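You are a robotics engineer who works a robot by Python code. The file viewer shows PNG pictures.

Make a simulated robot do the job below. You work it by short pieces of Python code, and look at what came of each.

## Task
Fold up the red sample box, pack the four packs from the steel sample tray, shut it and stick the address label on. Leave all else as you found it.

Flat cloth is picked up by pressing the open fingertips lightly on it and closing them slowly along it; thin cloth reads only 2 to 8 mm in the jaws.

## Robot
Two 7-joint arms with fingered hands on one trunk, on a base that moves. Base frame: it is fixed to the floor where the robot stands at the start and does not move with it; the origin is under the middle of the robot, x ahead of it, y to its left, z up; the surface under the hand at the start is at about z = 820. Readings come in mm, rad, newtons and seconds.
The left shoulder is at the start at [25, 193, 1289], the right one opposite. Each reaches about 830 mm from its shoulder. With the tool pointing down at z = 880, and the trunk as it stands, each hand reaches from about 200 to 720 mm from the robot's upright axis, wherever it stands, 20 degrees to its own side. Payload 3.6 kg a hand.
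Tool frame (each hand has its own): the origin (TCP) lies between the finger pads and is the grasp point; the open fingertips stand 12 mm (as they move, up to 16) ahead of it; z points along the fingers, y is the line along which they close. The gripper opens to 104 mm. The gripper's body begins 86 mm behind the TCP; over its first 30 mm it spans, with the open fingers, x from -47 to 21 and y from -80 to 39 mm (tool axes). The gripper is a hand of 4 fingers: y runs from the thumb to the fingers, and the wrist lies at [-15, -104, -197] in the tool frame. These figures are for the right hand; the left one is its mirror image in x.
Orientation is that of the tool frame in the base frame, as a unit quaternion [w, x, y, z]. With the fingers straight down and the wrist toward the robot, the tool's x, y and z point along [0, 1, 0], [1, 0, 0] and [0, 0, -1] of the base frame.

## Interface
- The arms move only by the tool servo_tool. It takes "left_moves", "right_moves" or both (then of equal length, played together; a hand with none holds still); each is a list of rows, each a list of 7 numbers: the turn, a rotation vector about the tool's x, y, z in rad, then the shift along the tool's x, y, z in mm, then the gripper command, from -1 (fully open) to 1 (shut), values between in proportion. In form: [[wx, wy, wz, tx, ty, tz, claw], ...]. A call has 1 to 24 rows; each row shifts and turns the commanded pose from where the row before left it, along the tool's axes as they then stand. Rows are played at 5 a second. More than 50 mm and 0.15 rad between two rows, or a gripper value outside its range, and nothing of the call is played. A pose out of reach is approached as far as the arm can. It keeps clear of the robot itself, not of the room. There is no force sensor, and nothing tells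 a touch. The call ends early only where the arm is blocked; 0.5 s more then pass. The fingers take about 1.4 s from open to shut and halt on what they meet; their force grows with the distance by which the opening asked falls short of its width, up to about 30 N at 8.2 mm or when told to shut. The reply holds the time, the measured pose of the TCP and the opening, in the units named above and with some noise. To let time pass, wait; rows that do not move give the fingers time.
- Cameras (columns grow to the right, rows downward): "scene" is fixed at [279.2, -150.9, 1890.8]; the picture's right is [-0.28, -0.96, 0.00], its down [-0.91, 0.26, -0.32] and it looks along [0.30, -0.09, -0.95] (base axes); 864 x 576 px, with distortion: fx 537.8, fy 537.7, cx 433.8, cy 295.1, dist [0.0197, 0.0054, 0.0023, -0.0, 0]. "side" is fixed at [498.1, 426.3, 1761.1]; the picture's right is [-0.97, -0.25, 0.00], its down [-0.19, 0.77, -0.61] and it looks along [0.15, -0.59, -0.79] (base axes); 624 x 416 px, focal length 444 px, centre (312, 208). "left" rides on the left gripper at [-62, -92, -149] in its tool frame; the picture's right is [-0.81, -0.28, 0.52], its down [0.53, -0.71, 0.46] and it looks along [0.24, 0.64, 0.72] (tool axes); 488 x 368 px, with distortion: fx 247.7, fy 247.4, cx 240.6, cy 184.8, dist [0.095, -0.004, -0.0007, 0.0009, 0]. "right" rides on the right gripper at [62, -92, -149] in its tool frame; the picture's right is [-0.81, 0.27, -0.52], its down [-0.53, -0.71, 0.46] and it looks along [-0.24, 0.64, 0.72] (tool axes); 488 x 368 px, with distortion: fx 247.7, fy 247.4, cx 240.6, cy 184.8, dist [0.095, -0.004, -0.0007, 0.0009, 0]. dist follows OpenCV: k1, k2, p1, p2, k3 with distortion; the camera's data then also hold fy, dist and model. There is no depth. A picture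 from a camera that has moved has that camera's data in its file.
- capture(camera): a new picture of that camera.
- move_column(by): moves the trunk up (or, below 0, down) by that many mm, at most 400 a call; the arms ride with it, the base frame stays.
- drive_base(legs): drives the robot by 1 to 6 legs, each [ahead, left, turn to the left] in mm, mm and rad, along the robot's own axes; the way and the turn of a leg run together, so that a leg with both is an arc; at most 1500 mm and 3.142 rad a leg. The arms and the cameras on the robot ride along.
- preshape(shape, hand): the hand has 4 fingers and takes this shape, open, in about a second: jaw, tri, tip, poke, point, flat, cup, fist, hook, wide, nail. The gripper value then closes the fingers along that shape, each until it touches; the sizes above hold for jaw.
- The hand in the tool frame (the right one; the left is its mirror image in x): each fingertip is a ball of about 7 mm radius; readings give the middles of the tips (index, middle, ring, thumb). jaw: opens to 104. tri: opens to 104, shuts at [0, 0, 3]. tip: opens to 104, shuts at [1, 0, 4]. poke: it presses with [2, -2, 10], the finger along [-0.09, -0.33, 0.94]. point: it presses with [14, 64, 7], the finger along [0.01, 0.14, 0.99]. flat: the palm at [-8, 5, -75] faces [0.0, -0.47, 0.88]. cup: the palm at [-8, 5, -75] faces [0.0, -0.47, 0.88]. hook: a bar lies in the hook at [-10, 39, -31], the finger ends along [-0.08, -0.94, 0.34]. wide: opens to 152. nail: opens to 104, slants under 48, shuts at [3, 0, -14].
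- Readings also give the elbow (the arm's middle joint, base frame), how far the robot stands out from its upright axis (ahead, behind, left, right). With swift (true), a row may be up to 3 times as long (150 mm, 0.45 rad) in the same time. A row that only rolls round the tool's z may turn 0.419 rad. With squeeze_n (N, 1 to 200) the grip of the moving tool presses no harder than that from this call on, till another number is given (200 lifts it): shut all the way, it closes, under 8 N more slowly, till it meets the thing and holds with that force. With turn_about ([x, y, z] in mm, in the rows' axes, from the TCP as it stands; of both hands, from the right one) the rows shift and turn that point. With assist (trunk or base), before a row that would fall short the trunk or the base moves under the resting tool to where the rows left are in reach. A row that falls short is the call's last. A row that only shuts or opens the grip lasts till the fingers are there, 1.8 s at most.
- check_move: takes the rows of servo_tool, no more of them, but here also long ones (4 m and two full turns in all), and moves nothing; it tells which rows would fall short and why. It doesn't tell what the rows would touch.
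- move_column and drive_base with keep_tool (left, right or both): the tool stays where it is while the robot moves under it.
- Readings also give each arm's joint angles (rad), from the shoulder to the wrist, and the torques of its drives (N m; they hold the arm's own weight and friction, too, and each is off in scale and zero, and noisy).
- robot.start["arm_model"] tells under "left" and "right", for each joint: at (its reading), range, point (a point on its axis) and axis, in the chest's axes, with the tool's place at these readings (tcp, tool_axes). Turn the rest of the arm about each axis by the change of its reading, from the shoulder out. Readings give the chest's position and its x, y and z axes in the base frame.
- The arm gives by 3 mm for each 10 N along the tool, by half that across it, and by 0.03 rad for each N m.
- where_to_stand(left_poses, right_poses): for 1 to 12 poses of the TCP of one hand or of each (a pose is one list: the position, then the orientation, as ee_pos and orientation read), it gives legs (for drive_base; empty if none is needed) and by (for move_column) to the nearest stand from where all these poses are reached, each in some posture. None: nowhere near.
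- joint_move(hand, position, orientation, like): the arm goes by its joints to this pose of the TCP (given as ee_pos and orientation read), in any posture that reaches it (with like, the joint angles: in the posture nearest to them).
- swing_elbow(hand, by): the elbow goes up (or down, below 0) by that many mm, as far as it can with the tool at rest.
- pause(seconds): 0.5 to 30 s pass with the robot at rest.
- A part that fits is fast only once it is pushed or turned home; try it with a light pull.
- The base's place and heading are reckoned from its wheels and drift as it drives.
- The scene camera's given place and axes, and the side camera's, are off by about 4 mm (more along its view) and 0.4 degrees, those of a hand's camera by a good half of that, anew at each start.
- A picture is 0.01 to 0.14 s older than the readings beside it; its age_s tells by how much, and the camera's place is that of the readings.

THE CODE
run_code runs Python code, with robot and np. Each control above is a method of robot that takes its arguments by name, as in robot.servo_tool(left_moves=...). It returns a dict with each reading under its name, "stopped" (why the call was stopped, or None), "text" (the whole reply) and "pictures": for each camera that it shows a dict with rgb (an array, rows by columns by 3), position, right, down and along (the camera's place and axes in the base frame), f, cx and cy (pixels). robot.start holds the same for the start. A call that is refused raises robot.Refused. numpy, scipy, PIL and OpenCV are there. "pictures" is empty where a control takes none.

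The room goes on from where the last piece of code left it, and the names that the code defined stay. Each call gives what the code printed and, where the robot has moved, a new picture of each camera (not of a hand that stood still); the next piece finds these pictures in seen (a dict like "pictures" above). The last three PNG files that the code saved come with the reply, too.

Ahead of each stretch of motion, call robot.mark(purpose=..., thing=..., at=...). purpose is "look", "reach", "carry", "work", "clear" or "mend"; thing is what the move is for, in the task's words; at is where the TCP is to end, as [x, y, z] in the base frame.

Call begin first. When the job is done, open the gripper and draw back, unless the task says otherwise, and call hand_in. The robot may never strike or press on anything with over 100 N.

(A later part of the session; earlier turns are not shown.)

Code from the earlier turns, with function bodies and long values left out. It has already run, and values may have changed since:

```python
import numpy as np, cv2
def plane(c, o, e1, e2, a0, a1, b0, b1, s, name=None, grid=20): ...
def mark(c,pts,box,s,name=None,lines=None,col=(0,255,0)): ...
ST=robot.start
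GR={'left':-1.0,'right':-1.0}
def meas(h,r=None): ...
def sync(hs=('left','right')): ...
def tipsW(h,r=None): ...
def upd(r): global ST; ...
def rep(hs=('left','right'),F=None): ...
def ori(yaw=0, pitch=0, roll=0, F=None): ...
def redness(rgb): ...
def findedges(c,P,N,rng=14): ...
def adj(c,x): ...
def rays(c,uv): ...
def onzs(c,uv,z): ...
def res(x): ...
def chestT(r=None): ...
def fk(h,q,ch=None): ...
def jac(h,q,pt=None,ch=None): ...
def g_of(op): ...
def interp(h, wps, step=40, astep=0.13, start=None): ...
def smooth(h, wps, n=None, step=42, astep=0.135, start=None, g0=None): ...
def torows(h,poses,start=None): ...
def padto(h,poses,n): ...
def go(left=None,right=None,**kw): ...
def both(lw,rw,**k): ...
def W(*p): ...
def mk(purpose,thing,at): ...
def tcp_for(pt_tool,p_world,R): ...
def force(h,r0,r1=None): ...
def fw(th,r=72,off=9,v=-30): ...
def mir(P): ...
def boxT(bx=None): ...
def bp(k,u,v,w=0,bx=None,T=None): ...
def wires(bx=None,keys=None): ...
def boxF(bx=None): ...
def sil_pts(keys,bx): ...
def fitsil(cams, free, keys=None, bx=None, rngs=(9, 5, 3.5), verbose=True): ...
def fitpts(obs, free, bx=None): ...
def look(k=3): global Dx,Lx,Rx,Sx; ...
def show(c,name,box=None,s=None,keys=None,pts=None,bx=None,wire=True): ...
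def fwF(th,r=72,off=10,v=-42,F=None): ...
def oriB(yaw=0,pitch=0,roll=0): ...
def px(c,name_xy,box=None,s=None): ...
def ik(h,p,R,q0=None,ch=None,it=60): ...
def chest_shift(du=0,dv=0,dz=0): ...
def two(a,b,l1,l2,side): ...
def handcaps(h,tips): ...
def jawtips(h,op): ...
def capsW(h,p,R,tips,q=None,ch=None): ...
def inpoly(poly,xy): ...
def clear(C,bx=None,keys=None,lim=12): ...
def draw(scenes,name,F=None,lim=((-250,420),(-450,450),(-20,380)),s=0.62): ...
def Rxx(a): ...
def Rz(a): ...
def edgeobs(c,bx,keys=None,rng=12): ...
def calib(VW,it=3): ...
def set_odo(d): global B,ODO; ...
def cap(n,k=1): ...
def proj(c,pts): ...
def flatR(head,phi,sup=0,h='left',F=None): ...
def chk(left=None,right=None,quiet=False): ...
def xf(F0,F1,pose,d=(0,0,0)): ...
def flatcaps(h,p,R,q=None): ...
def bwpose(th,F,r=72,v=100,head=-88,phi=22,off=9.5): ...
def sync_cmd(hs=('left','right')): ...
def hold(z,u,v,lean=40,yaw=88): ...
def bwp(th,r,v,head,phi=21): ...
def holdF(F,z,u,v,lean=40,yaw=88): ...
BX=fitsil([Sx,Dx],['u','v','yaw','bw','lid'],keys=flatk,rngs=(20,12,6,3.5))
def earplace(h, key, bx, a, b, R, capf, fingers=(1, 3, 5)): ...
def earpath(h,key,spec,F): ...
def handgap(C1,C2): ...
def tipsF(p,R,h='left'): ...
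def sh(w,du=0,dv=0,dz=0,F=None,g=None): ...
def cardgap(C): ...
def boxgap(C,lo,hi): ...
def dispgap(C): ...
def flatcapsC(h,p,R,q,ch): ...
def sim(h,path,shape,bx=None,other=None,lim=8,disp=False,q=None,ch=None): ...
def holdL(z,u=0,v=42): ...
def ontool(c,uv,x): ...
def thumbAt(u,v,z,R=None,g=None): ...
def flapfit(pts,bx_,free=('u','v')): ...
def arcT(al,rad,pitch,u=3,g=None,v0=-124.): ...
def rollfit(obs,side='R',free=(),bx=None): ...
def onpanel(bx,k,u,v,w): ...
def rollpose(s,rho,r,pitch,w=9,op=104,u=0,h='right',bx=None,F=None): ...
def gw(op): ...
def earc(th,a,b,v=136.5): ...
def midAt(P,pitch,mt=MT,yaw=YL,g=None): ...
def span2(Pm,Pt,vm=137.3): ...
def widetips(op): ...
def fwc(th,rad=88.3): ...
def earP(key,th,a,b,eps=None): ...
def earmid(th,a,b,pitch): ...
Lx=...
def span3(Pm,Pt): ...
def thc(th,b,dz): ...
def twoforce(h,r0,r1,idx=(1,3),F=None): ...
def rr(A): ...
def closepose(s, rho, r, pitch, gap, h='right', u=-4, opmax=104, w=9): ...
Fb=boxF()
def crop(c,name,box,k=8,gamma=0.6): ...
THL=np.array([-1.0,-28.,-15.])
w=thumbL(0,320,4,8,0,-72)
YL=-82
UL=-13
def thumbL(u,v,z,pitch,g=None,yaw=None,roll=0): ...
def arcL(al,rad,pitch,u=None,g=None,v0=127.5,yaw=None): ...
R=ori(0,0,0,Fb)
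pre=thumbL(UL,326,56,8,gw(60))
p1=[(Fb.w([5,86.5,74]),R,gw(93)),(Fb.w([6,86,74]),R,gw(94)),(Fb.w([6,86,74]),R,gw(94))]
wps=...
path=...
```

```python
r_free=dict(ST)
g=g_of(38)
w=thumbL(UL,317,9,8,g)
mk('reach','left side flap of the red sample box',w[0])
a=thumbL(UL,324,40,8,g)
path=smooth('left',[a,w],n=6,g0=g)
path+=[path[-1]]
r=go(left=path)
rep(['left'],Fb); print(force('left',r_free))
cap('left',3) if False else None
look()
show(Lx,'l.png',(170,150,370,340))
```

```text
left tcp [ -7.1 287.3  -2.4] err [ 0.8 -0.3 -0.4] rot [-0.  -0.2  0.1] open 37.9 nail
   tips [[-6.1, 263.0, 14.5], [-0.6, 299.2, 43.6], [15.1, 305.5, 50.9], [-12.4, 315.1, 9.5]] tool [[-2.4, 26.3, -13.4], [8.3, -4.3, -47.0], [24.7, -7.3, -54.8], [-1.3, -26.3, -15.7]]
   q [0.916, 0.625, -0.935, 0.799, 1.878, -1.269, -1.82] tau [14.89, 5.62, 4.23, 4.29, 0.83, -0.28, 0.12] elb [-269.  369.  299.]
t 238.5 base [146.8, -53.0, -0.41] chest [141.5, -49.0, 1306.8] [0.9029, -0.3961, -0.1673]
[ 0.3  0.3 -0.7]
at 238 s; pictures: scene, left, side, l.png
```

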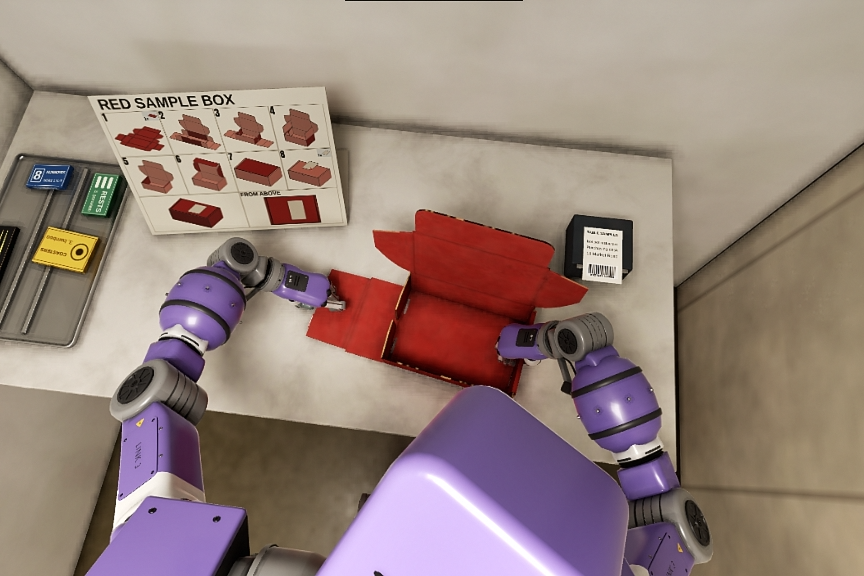

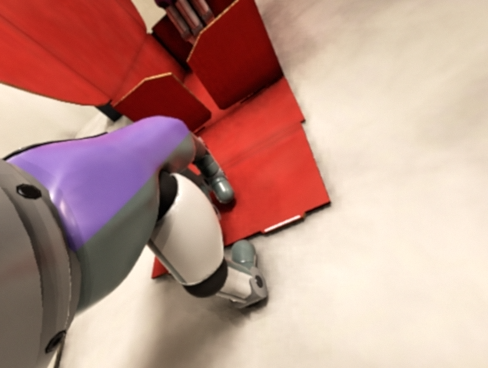

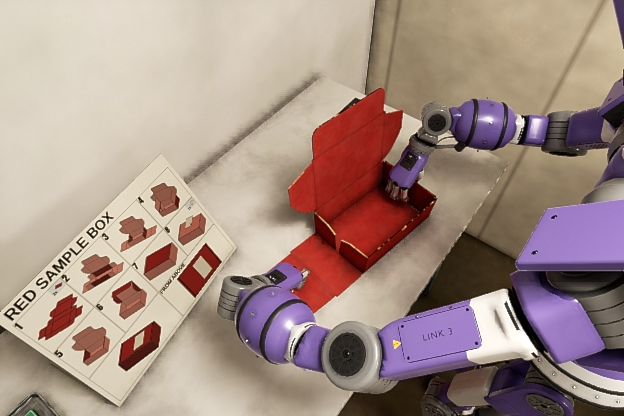

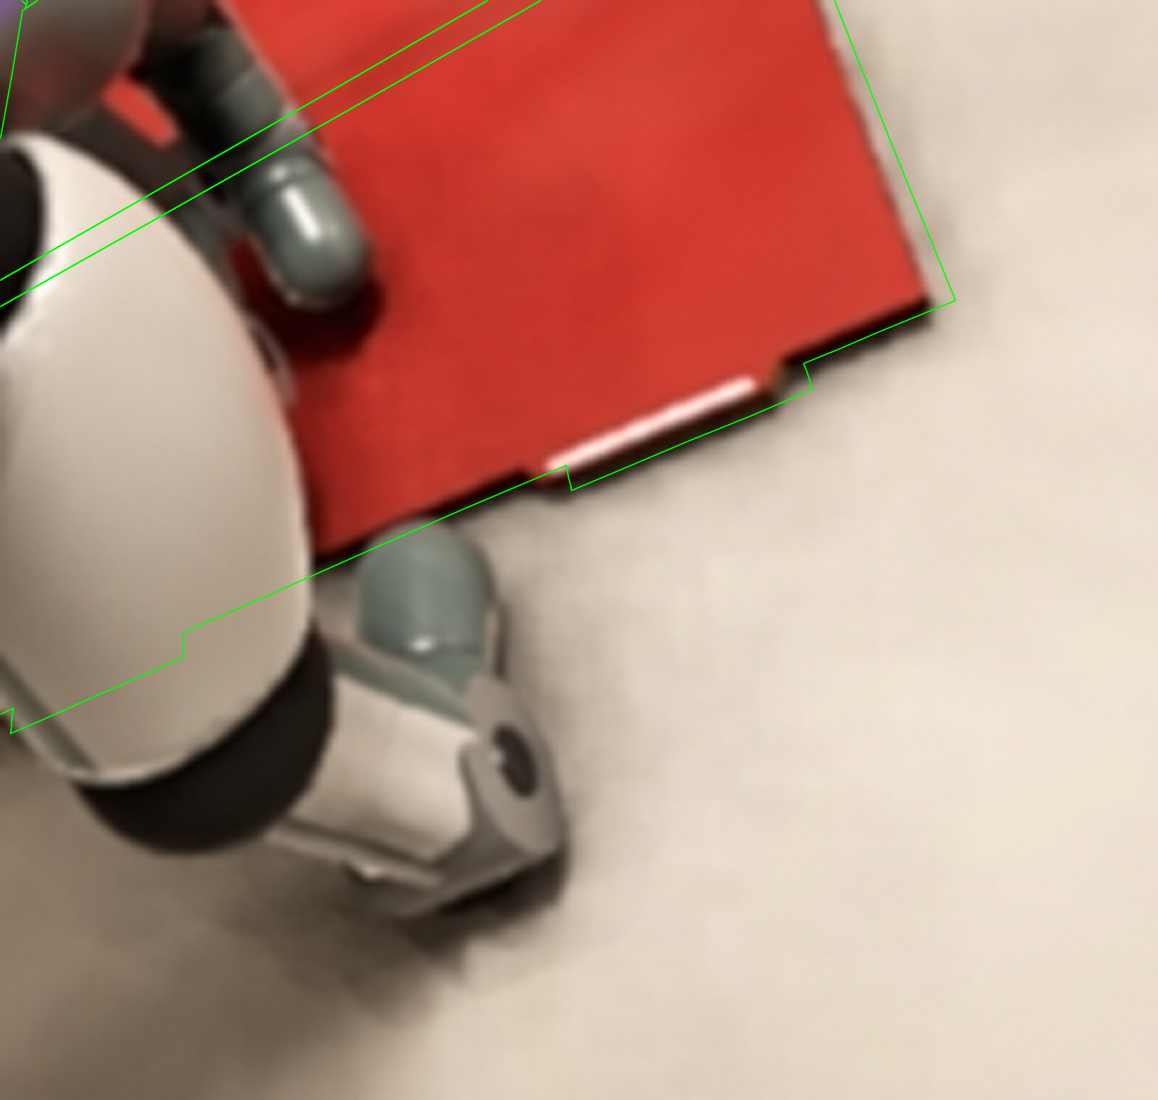

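```python
r_free=dict(ST)
w=thumbL(UL,303,5,10,g)
mk('work','left side flap of the red sample box',w[0])
path=[thumbL(UL,315,6,8,g),thumbL(UL,311,5,8.5,g),thumbL(UL,306.5,5,9.3,g),w,w]
r=go(left=path)
rep(['left','right'],Fb); print(force('left',r_free),force('right',r_free))
look()
show(Lx,'l.png',(170,150,370,340))
```

```text
left tcp [ -8.3 278.4  -1.6] err [-0.5  5.2  3.3] rot [ 0.7 -0.1  0.1] open 39.4 nail
   tips [[-7.3, 254.6, 15.9], [-1.9, 291.4, 44.1], [13.8, 297.8, 51.4], [-13.3, 308.9, 8.7]] tool [[-2.4, 26.3, -13.4], [8.3, -4.3, -47.0], [24.7, -7.3, -54.8], [-0.7, -28.8, -15.2]]
   q [0.904, 0.616, -0.923, 0.808, 1.887, -1.265, -1.815] tau [10.03, -0.41, 2.25, 4.57, 1.3, -0.64, 0.18] elb [-269.  369.  295.]
right tcp [  -6.1 -123.9   25.1] err [0.4 0.6 5.6] rot [0.3 0.1 0.5] open 10.0 jaw
   tips [[-9.9, -114.3, 22.1], [5.1, -114.3, 19.6], [20.1, -113.4, 25.6], [-6.4, -131.6, 25.7]] tool [[3.7, 10.0, 1.3], [-11.3, 10.3, 3.8], [-26.3, 10.1, -2.3], [0.4, -7.6, 0.7]]
   q [0.539, 0.63, -0.581, 1.614, 1.108, -1.325, -0.974] tau [7.42, 5.19, 2.32, 2.49, -0.34, 0.59, -0.01] elb [-231. -352.  249.]
t 239.6 base [146.8, -52.9, -0.41] chest [140.2, -47.9, 1306.4] [0.903, -0.396, -0.1668]
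[2.1 8.9 8.1] [-0.2 -2.   1.3]
at 240 s; pictures: scene, left, side, l.png
```

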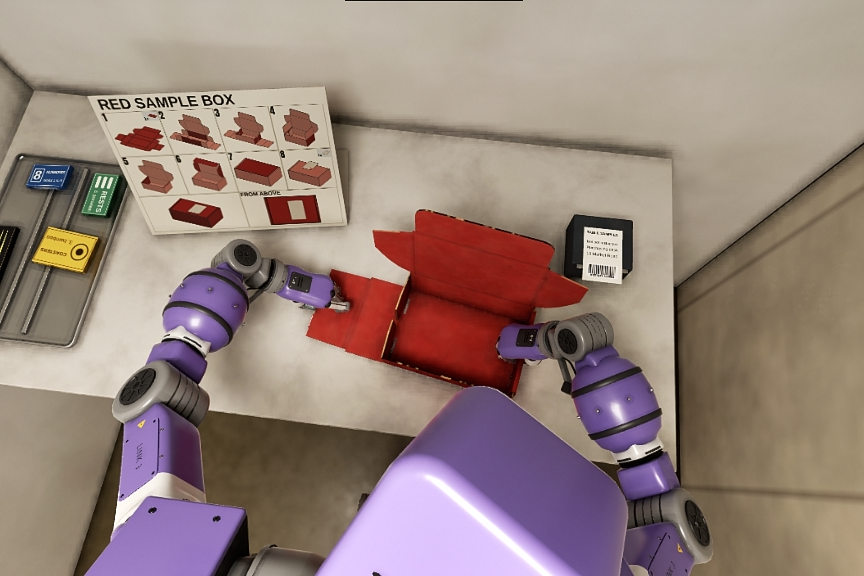

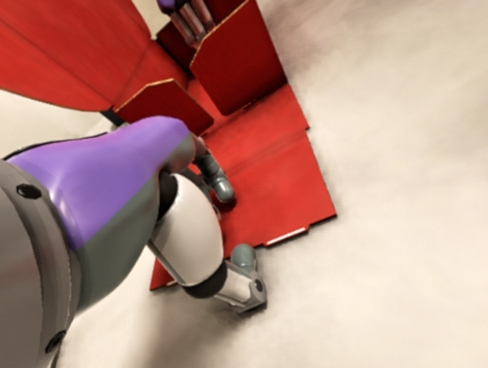

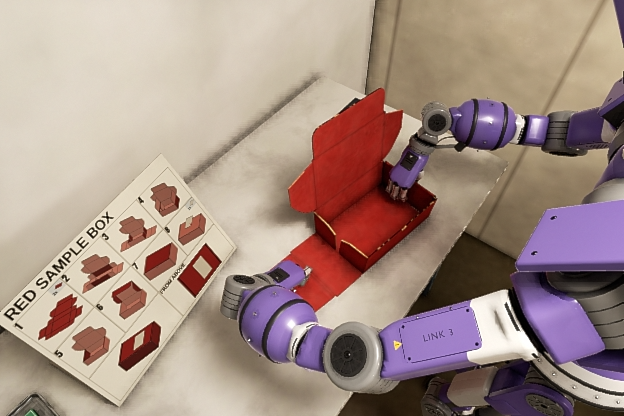

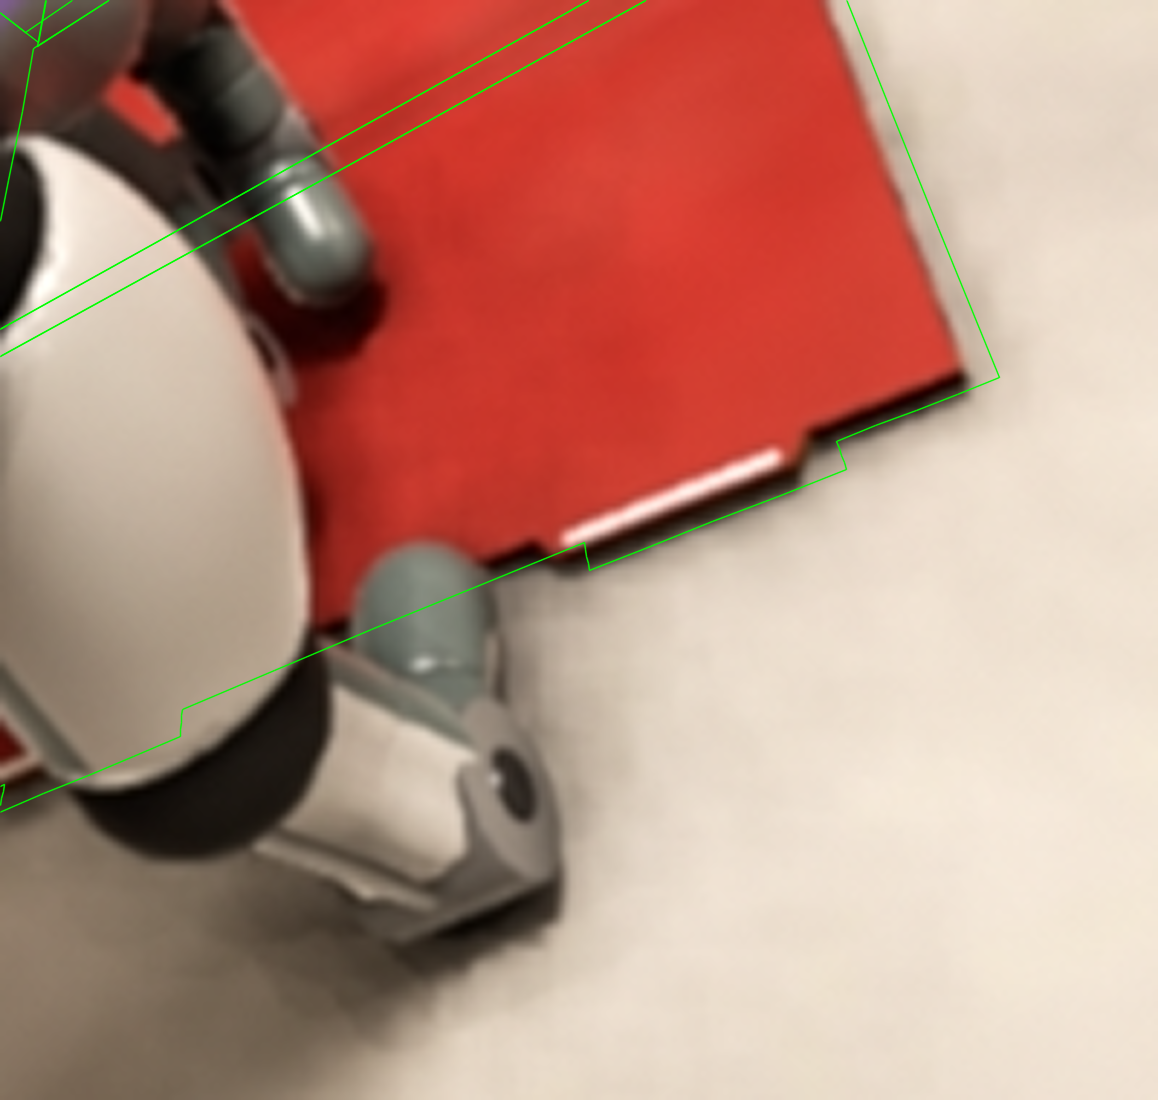

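```python
w=arcL(7,173.5,15,g=g)
mk('work','left side flap of the red sample box',w[0])
path=[thumbL(UL,301,5.5,11,g),thumbL(UL,300.5,7.5,12,g),arcL(3.2,173.3,13,g=g),arcL(5,173.5,14,g=g),w]
r=go(left=path)
rep(['left','right'],Fb); print(force('left',r_free),force('right',r_free))
look()
show(Lx,'l.png',(130,60,370,340))
```

```text
left tcp [ -9.3 274.5  14.3] err [-1.6  5.3 -1.1] rot [ 0.5 -0.4  0.4] open 40.0 nail
   tips [[-8.6, 252.3, 33.9], [-3.8, 291.5, 58.8], [11.7, 298.7, 65.7], [-17.5, 304.6, 20.7]] tool [[-2.4, 26.3, -13.4], [8.3, -4.3, -47.0], [24.7, -7.3, -54.8], [-3.6, -28.3, -14.0]]
   q [0.902, 0.641, -0.916, 0.817, 1.983, -1.302, -1.848] tau [14.23, -0.77, 3.84, 6.18, 2.13, -0.82, 0.23] elb [-272.  375.  296.]
right tcp [  -6.2 -126.5   23.9] err [ 0.3 -2.   4.4] rot [ 0.1 -0.1  0.3] open 9.9 jaw
   tips [[-9.9, -116.9, 20.9], [5.1, -117.0, 18.4], [20.0, -116.1, 24.5], [-6.7, -135.8, 24.1]] tool [[3.7, 10.0, 1.3], [-11.3, 10.3, 3.8], [-26.3, 10.1, -2.3], [0.5, -9.2, 1.4]]
   q [0.539, 0.634, -0.579, 1.616, 1.107, -1.325, -0.974] tau [8.39, 3.32, 2.11, 3.23, 0.24, 0.84, 0.1] elb [-231. -353.  246.]
t 241.1 base [146.8, -52.9, -0.41] chest [140.7, -48.2, 1306.0] [0.9026, -0.396, -0.1687]
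[1.3 9.3 0.8] [-0.1 -4.6 -0.3]
at 241 s; pictures: scene, left, side, l.png
```

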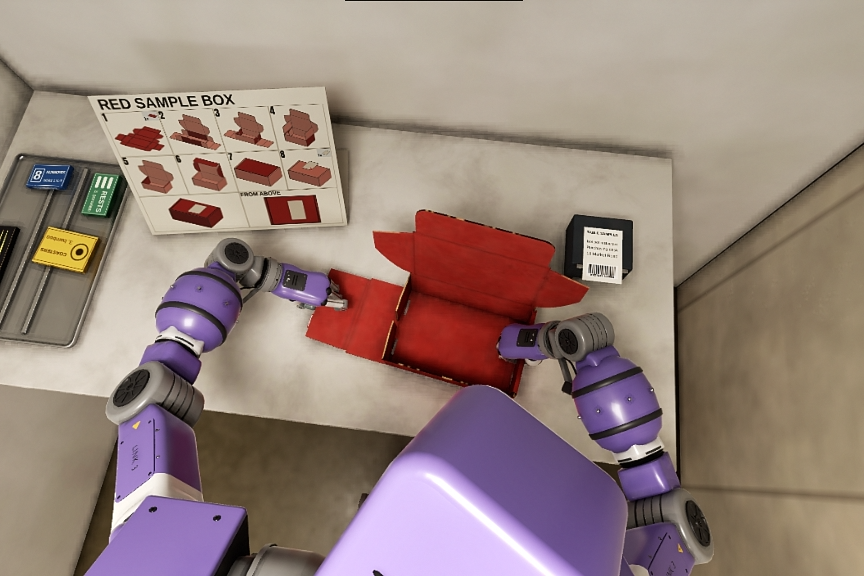

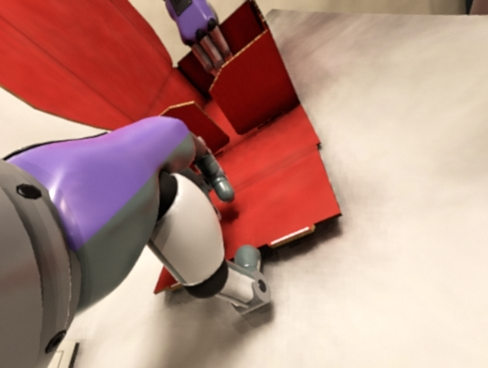

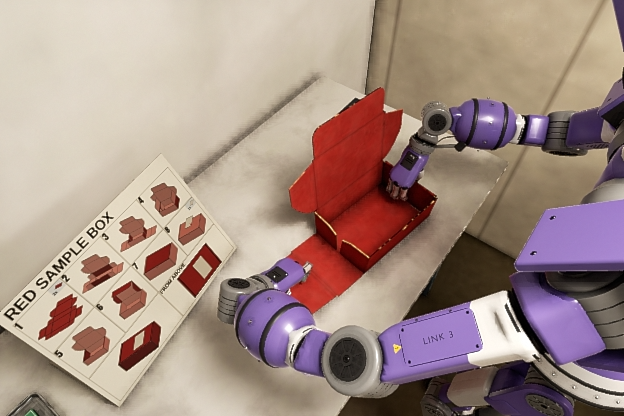

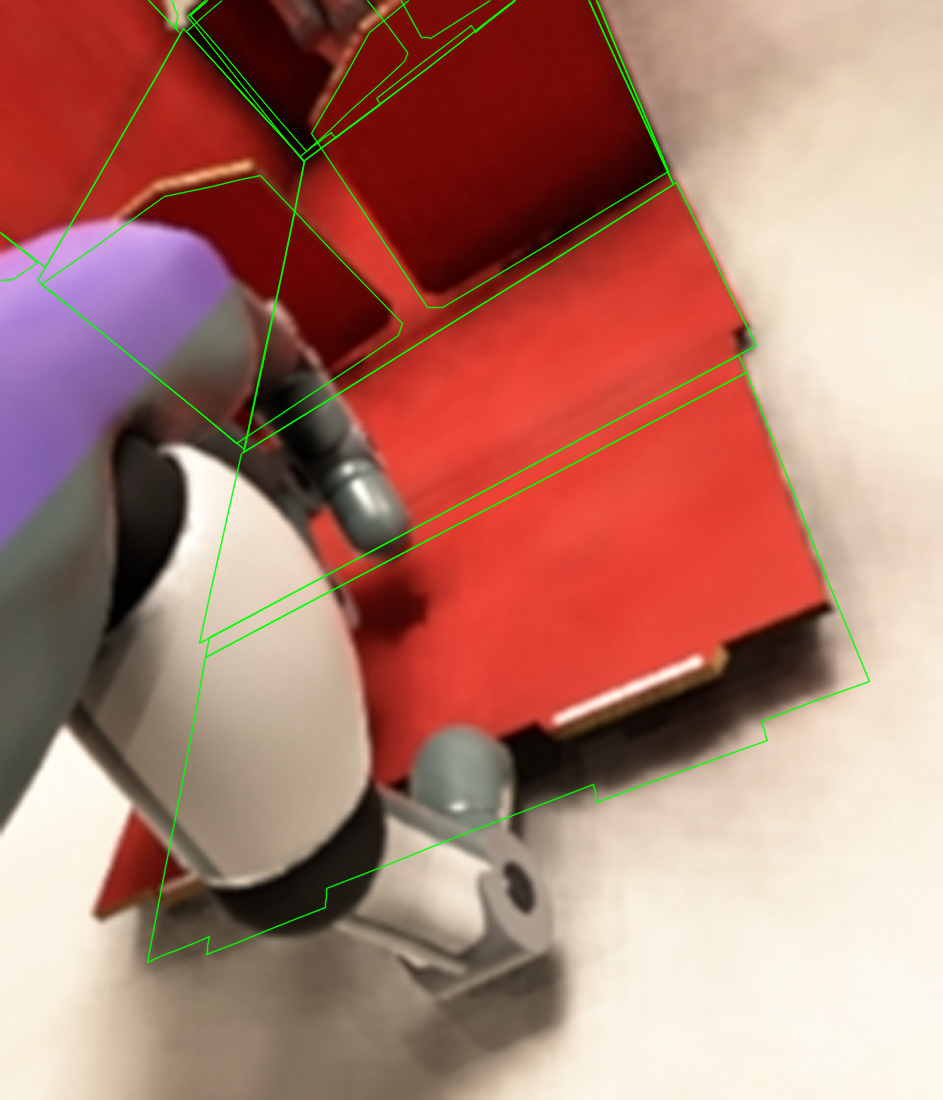

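```python
w=arcL(38,169.5,15,g=g,v0=125)
mk('work','left side wall of the red sample box',w[0])
path=[arcL(a,r_,15,g=g,v0=125) for a,r_ in ((9.5,175.3),(13,174.2),(17.5,173),(22.5,172),(28,171),(33.5,170),(38,169.5))]
r=go(left=path)
rep(['left','right'],Fb); print(force('left',r_free),force('right',r_free))
look()
BX.update(v=BX['v']-2.5,sL=25,tL=12,iL=12)
b2=fitsil([Sx,Dx],['u','v','yaw','bw','fw','sL','tL'],None,BX) if False else None
show(Lx,'l.png',(0,0,488,368))
show(Sx,'s.png',(280,200,620,450))
show(Dx,'d.png',(240,70,500,330))
```

```text
left tcp [ -8.3 227.8  99.2] err [-0.6 -0.2  0.6] rot [ 0.2 -0.1  0.1] open 37.5 nail
   tips [[-7.6, 205.7, 118.9], [-2.5, 245.0, 143.6], [13.1, 252.1, 150.4], [-14.5, 256.6, 106.9]] tool [[-2.4, 26.3, -13.4], [8.3, -4.3, -47.0], [24.7, -7.3, -54.8], [-2.1, -26.4, -14.9]]
   q [0.913, 0.792, -0.929, 1.281, 1.967, -1.21, -1.494] tau [12.78, 5.83, 6.22, 4.52, 0.87, 0.01, 0.13] elb [-295.  409.  325.]
right tcp [  -4.6 -125.9   24.9] err [ 1.9 -1.4  5.4] rot [ 0.2 -0.3  0. ] open 9.0 jaw
   tips [[-10.6, -116.8, 21.2], [5.2, -116.9, 20.4], [21.7, -115.6, 25.6], [-5.5, -134.4, 25.2]] tool [[6.1, 9.6, 2.1], [-9.7, 9.7, 2.9], [-26.3, 10.1, -2.3], [0.9, -8.4, 1.1]]
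   q [0.538, 0.63, -0.581, 1.611, 1.105, -1.321, -0.974] tau [7.6, 3.07, 1.37, 2.54, 0.52, 0.1, 0.03] elb [-232. -352.  250.]
t 243.7 base [146.7, -53.0, -0.41] chest [140.1, -49.4, 1307.8] [0.9032, -0.3962, -0.1651]
[-0.9  0.7  0.7] [ 3.1 -4.1 -0.8]
at 244 s; pictures: scene, left, side, l.png, s.png, d.png
```

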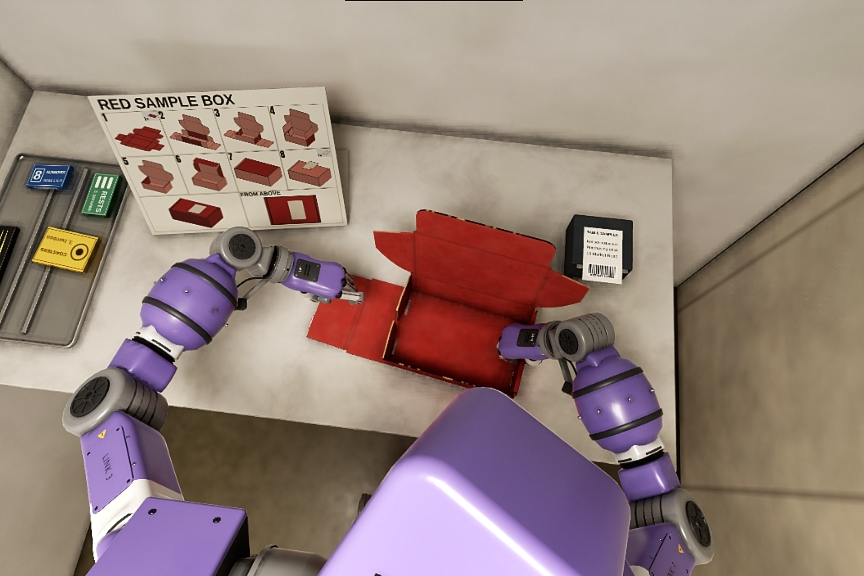

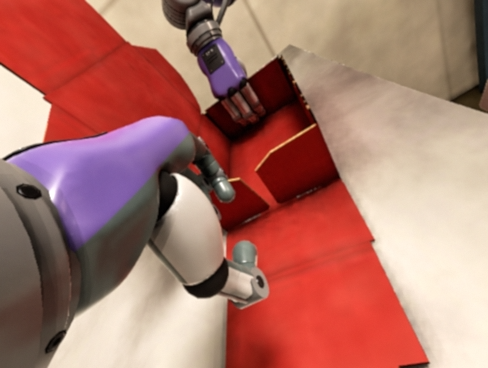

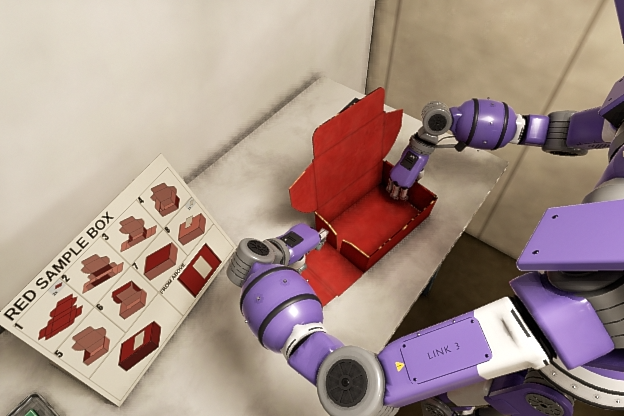

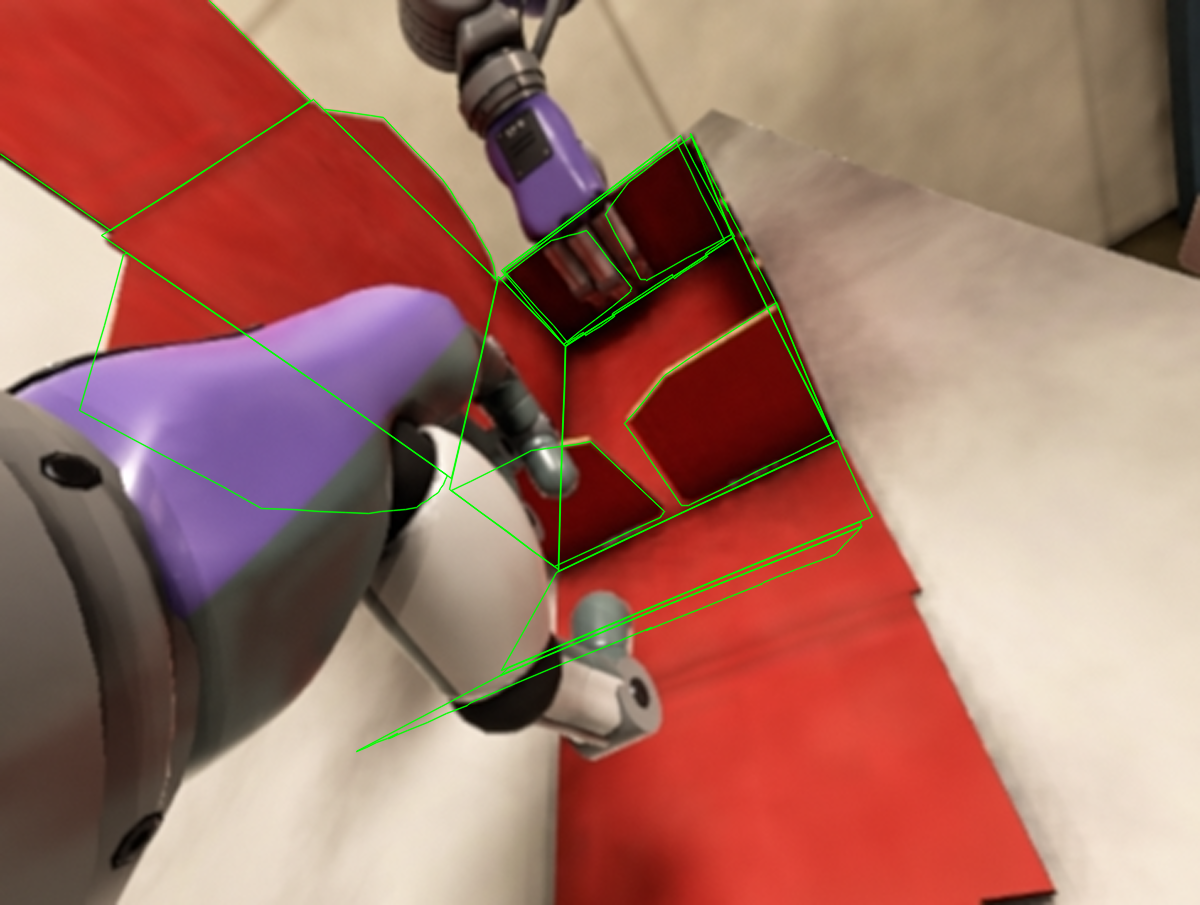

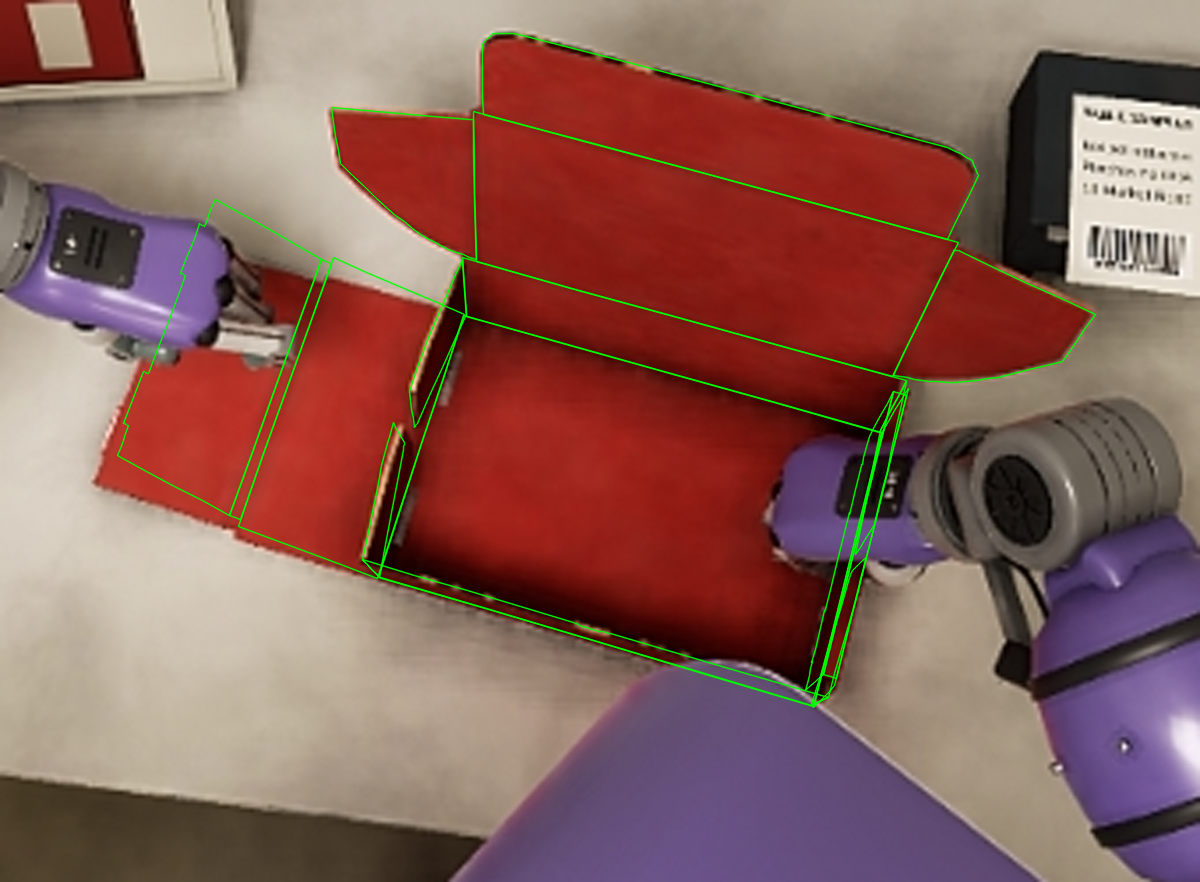

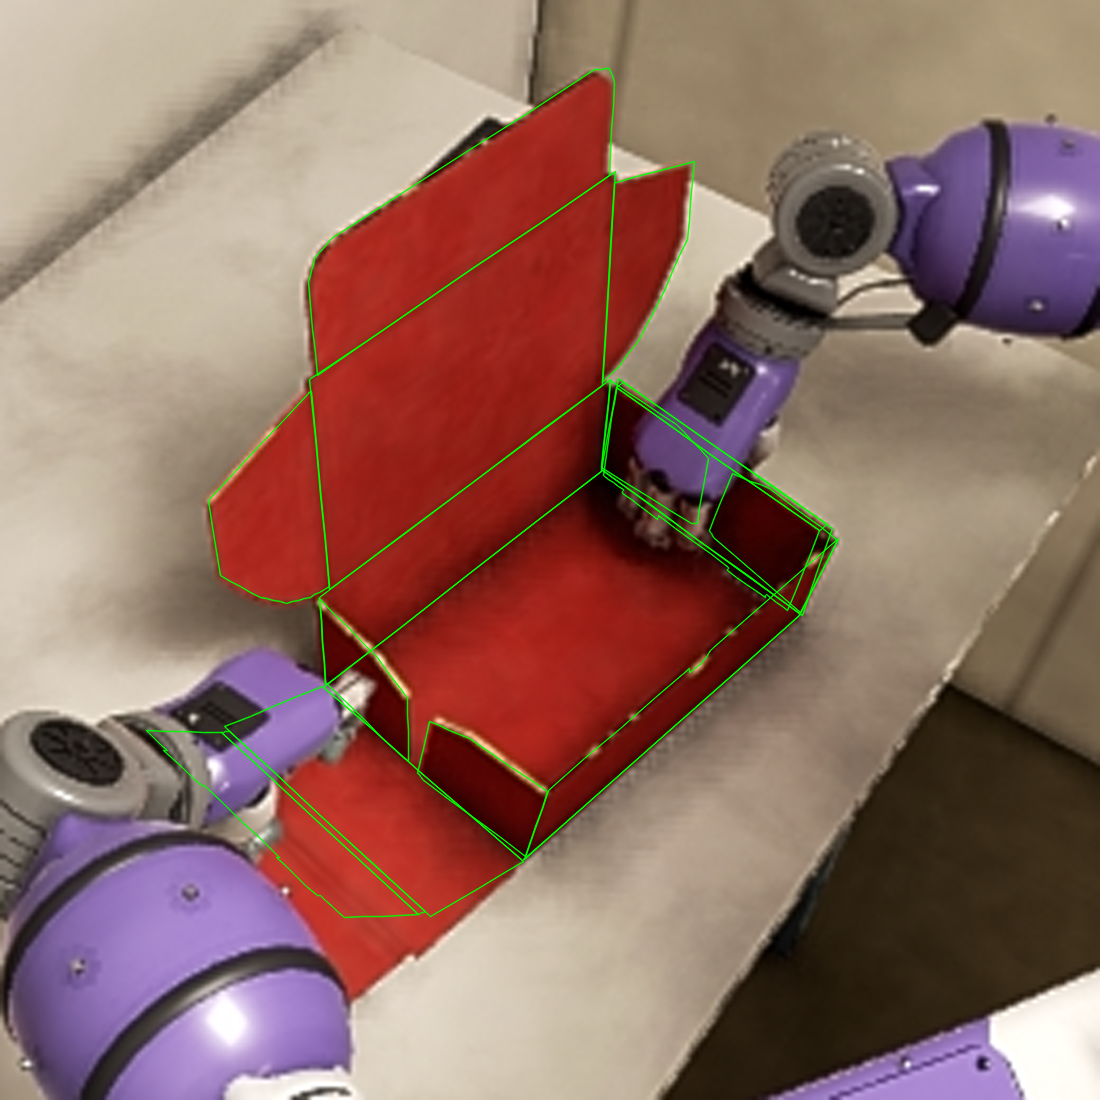

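```python
BX.update(sL=0,tL=1,iL=1)
b2=fitsil([Sx,Dx],['u','v','yaw','bw','fw','iL'],None,BX)
bL=(0,0,488,368)
obs=[(Lx,'sL',(-83,213.5),px(Lx,(920,590),bL)),(Lx,'iL',(-76,301.5),px(Lx,(1055,892),bL)),(Lx,'base',(-82,127.5),px(Lx,(838,441),bL))]
b3=fitpts(obs,['u','iL','sL'],b2)
show(Lx,'l.png',(200,150,488,368),bx=b2)
show(Sx,'s.png',(290,250,430,380),bx=b2)
```

```text
{'u': (76.5, 0.3), 'v': (-61.8, 0.4), 'yaw': (-9.0, 0.1), 'bw': (85.8, 0.1), 'fw': (80.5, 0.5), 'iL': (-1.0, 2.0)} n [192, 245] rms 0.73
{'u': 76.7, 'iL': 3.9, 'sL': 0.0} [ 0.2 -0.1  0.1 -0.  -0.5 -0. ]
at 244 s; pictures: l.png, s.png
```

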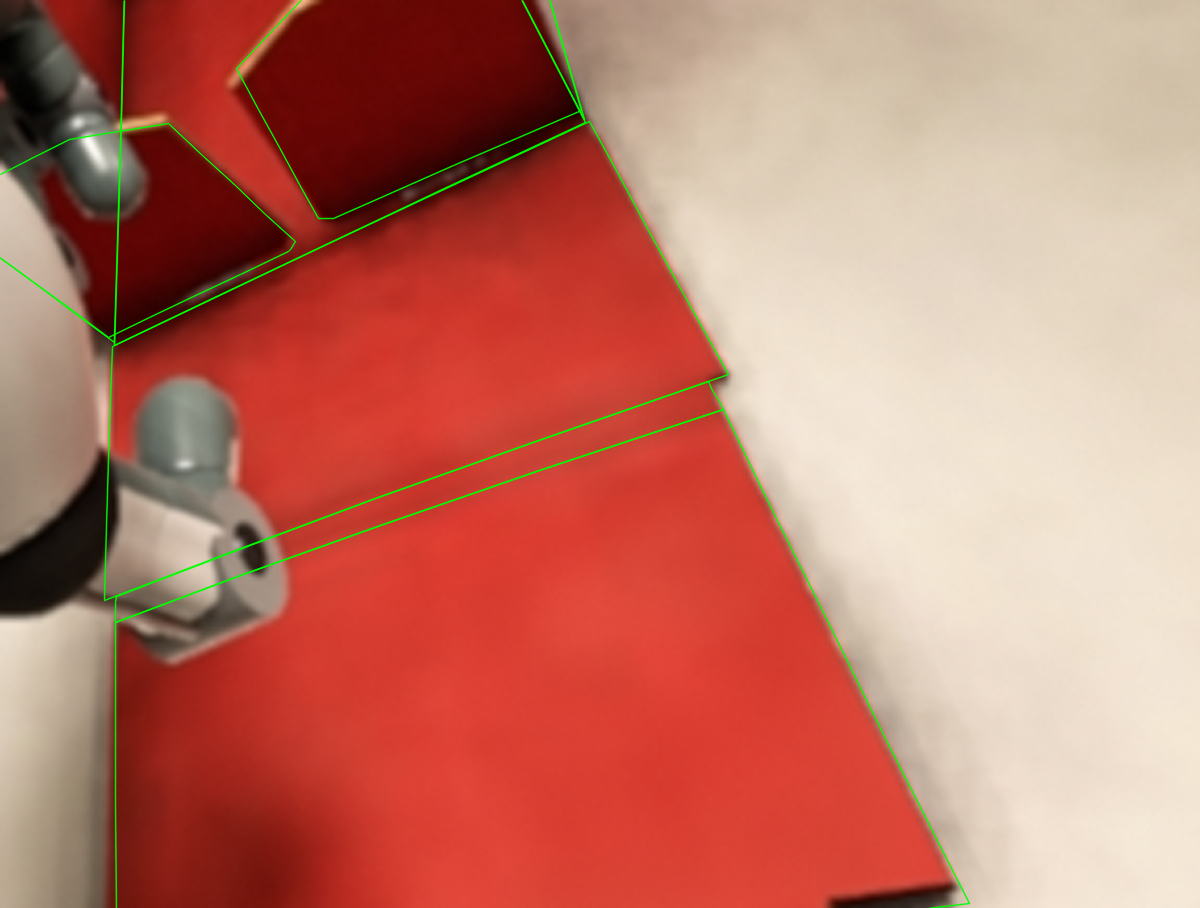

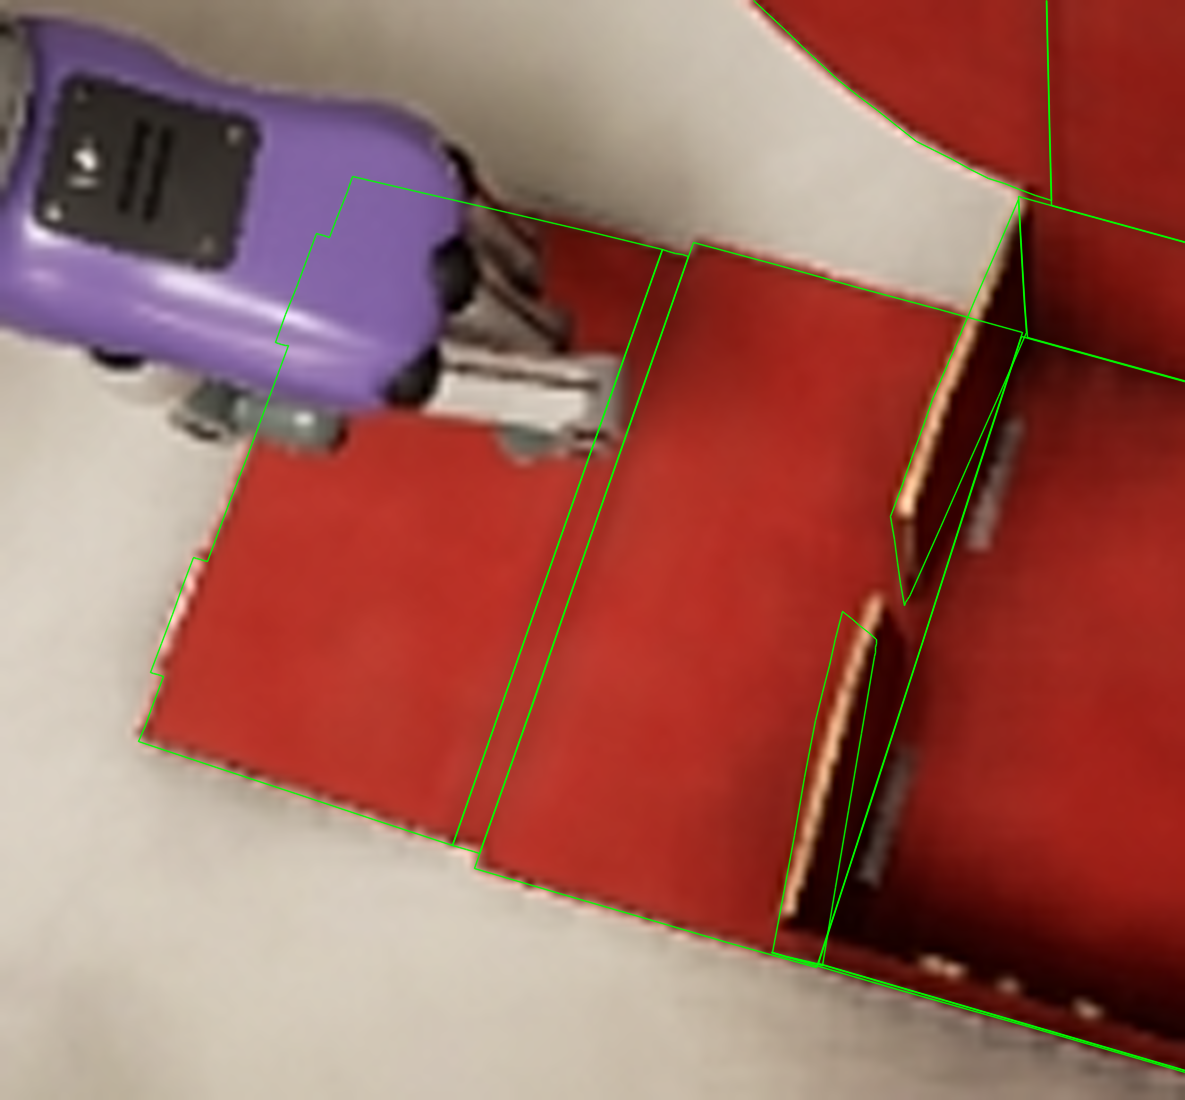

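```python
BX.update(u=76.5,v=-61.8,yaw=-9.0,bw=85.8,fw=85,tL=1.5,iL=1.5,efL=86,ebL=86); Fb=boxF()
Lprev=Lx
UL=-10
w=thumbL(UL,315,10.5,10,g)
mk('mend','left side flap of the red sample box',w[0])
path=smooth('left',[thumbL(UL,305,55,12,g),w],n=6)
r=go(left=path)
rep(['left'],Fb); r_free=dict(ST)
look()
show(Lx,'l.png',(170,110,370,310))
```

```text
left tcp [ -2.9 286.    1.2] err [1.9 0.8 0.6] rot [-0.2  0.2 -0.1] open 37.5 nail
   tips [[-2.0, 262.4, 19.0], [3.9, 299.6, 46.7], [19.5, 306.1, 53.7], [-8.8, 314.1, 11.2]] tool [[-2.4, 26.3, -13.4], [8.3, -4.3, -47.0], [24.7, -7.3, -54.8], [-2.1, -26.4, -14.9]]
   q [0.922, 0.609, -0.925, 0.754, 1.908, -1.297, -1.848] tau [15.06, 4.8, 4.22, 3.57, 0.73, -0.4, 0.14] elb [-264.  368.  301.]
t 245.9 base [146.8, -53.0, -0.41] chest [139.9, -49.3, 1307.8] [0.9032, -0.3962, -0.1649]
at 246 s; pictures: scene, left, side, l.png
```

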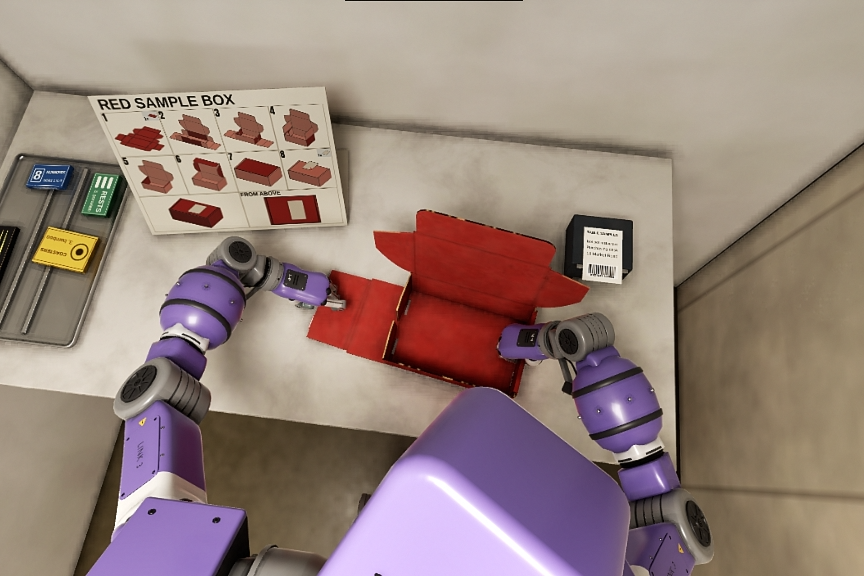

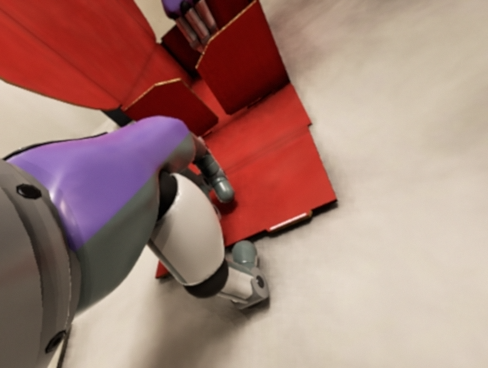

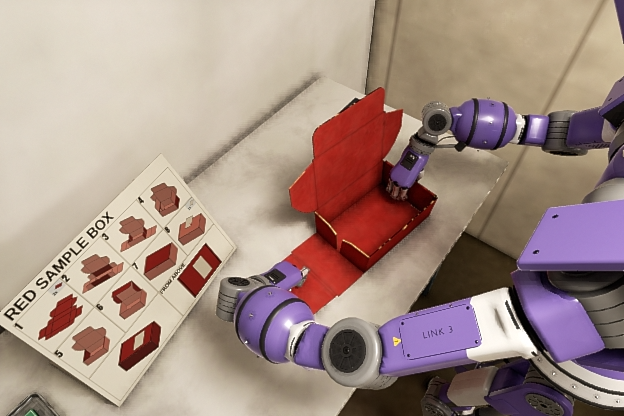

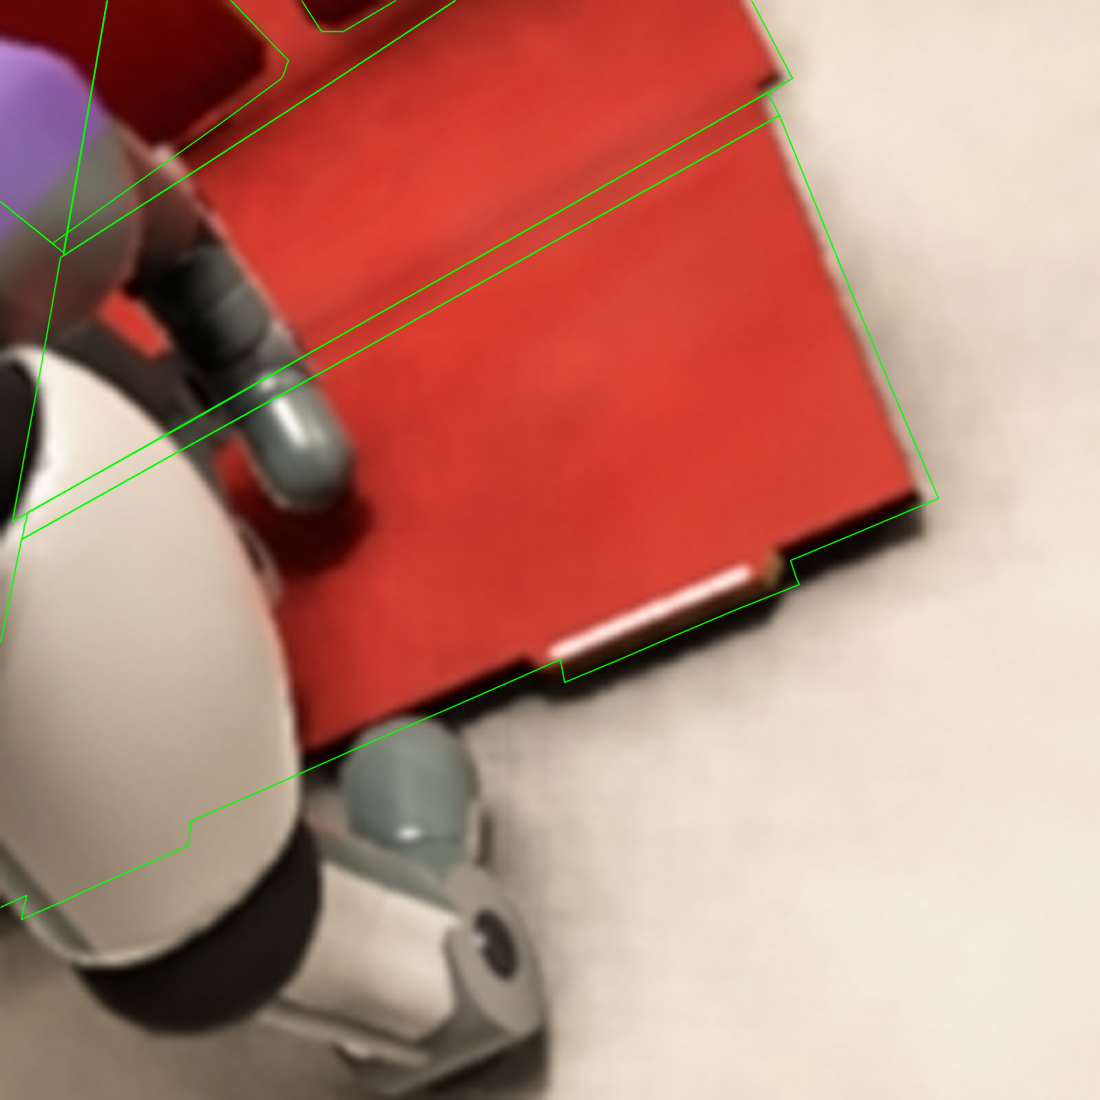

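```python
def pageL(psi,n,ov,pitch,r=84.5):
    a=np.radians(psi); nn=np.radians(n)
    v=217+(r-ov)*np.cos(a)+8*np.cos(nn); z=1.5+(r-ov)*np.sin(a)+8*np.sin(nn)
    return thumbL(UL,v,z,pitch,g)
w=pageL(30,5,6,17)
mk('work','left inner wall of the red sample box',w[0])
path=[thumbL(UL,313,7.5,9,g),thumbL(UL,308,7,9,g),thumbL(UL,304,7,9.5,g),thumbL(UL,303.3,7.5,10.5,g),pageL(7,3,6,12),pageL(12,2,6,13.5),pageL(18,3,6,15),pageL(25,4,6,16.3),w]
for a in path: print(Fb.l(a[0]+a[1]@THL).round(1),end=' ')
r=go(left=path)
rep(['left','right'],Fb); print(force('left',r_free),force('right',r_free))
look()
BX.update(tL=15,iL=15)
show(Lx,'l.png',(130,60,400,330))
```

```text
[-10.  313.    7.5] [-10. 308.   7.] [-10. 304.   7.] [-10.  303.3   7.5] [-10.  302.9  11.5] [-10.  301.8  18.1] [-10.  299.6  26.2] [-10.  296.1  35.2] [-10.  293.   41.4] left tcp [ -5.2 266.3  35.6] err [-0.5  4.1  0.3] rot [ 0.1 -0.2  0.1] open 39.6 nail
   tips [[-4.6, 244.9, 56.1], [0.4, 285.1, 79.4], [15.8, 292.5, 86.0], [-10.4, 297.3, 41.9]] tool [[-2.4, 26.3, -13.4], [8.3, -4.3, -47.0], [24.7, -7.3, -54.8], [-0.8, -28.2, -15.2]]
   q [0.892, 0.67, -0.897, 0.895, 2.011, -1.307, -1.803] tau [12.87, 1.29, 3.57, 5.39, 1.61, -0.65, 0.21] elb [-279.  381.  301.]
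right tcp [  -6.3 -123.8   23.8] err [ 0.8 -0.9  4.3] rot [ 0.1 -0.1  0.3] open 9.7 jaw
   tips [[-7.5, -115.2, 20.6], [3.4, -114.8, 19.3], [20.4, -114.1, 24.0], [-4.9, -132.1, 24.9]] tool [[1.2, 9.1, 1.7], [-9.7, 9.7, 2.9], [-26.7, 9.6, -1.8], [-1.4, -8.3, 0.3]]
   q [0.538, 0.632, -0.581, 1.613, 1.105, -1.323, -0.972] tau [9.02, 2.58, 2.21, 3.37, 0.15, 0.99, -0.04] elb [-233. -349.  248.]
t 248.1 base [146.8, -52.9, -0.41] chest [140.1, -48.9, 1307.3] [0.9031, -0.3961, -0.1656]
[1.1 6.7 1.6] [-0.9 -0.4 -0.7]
at 248 s; pictures: scene, left, side, l.png
```

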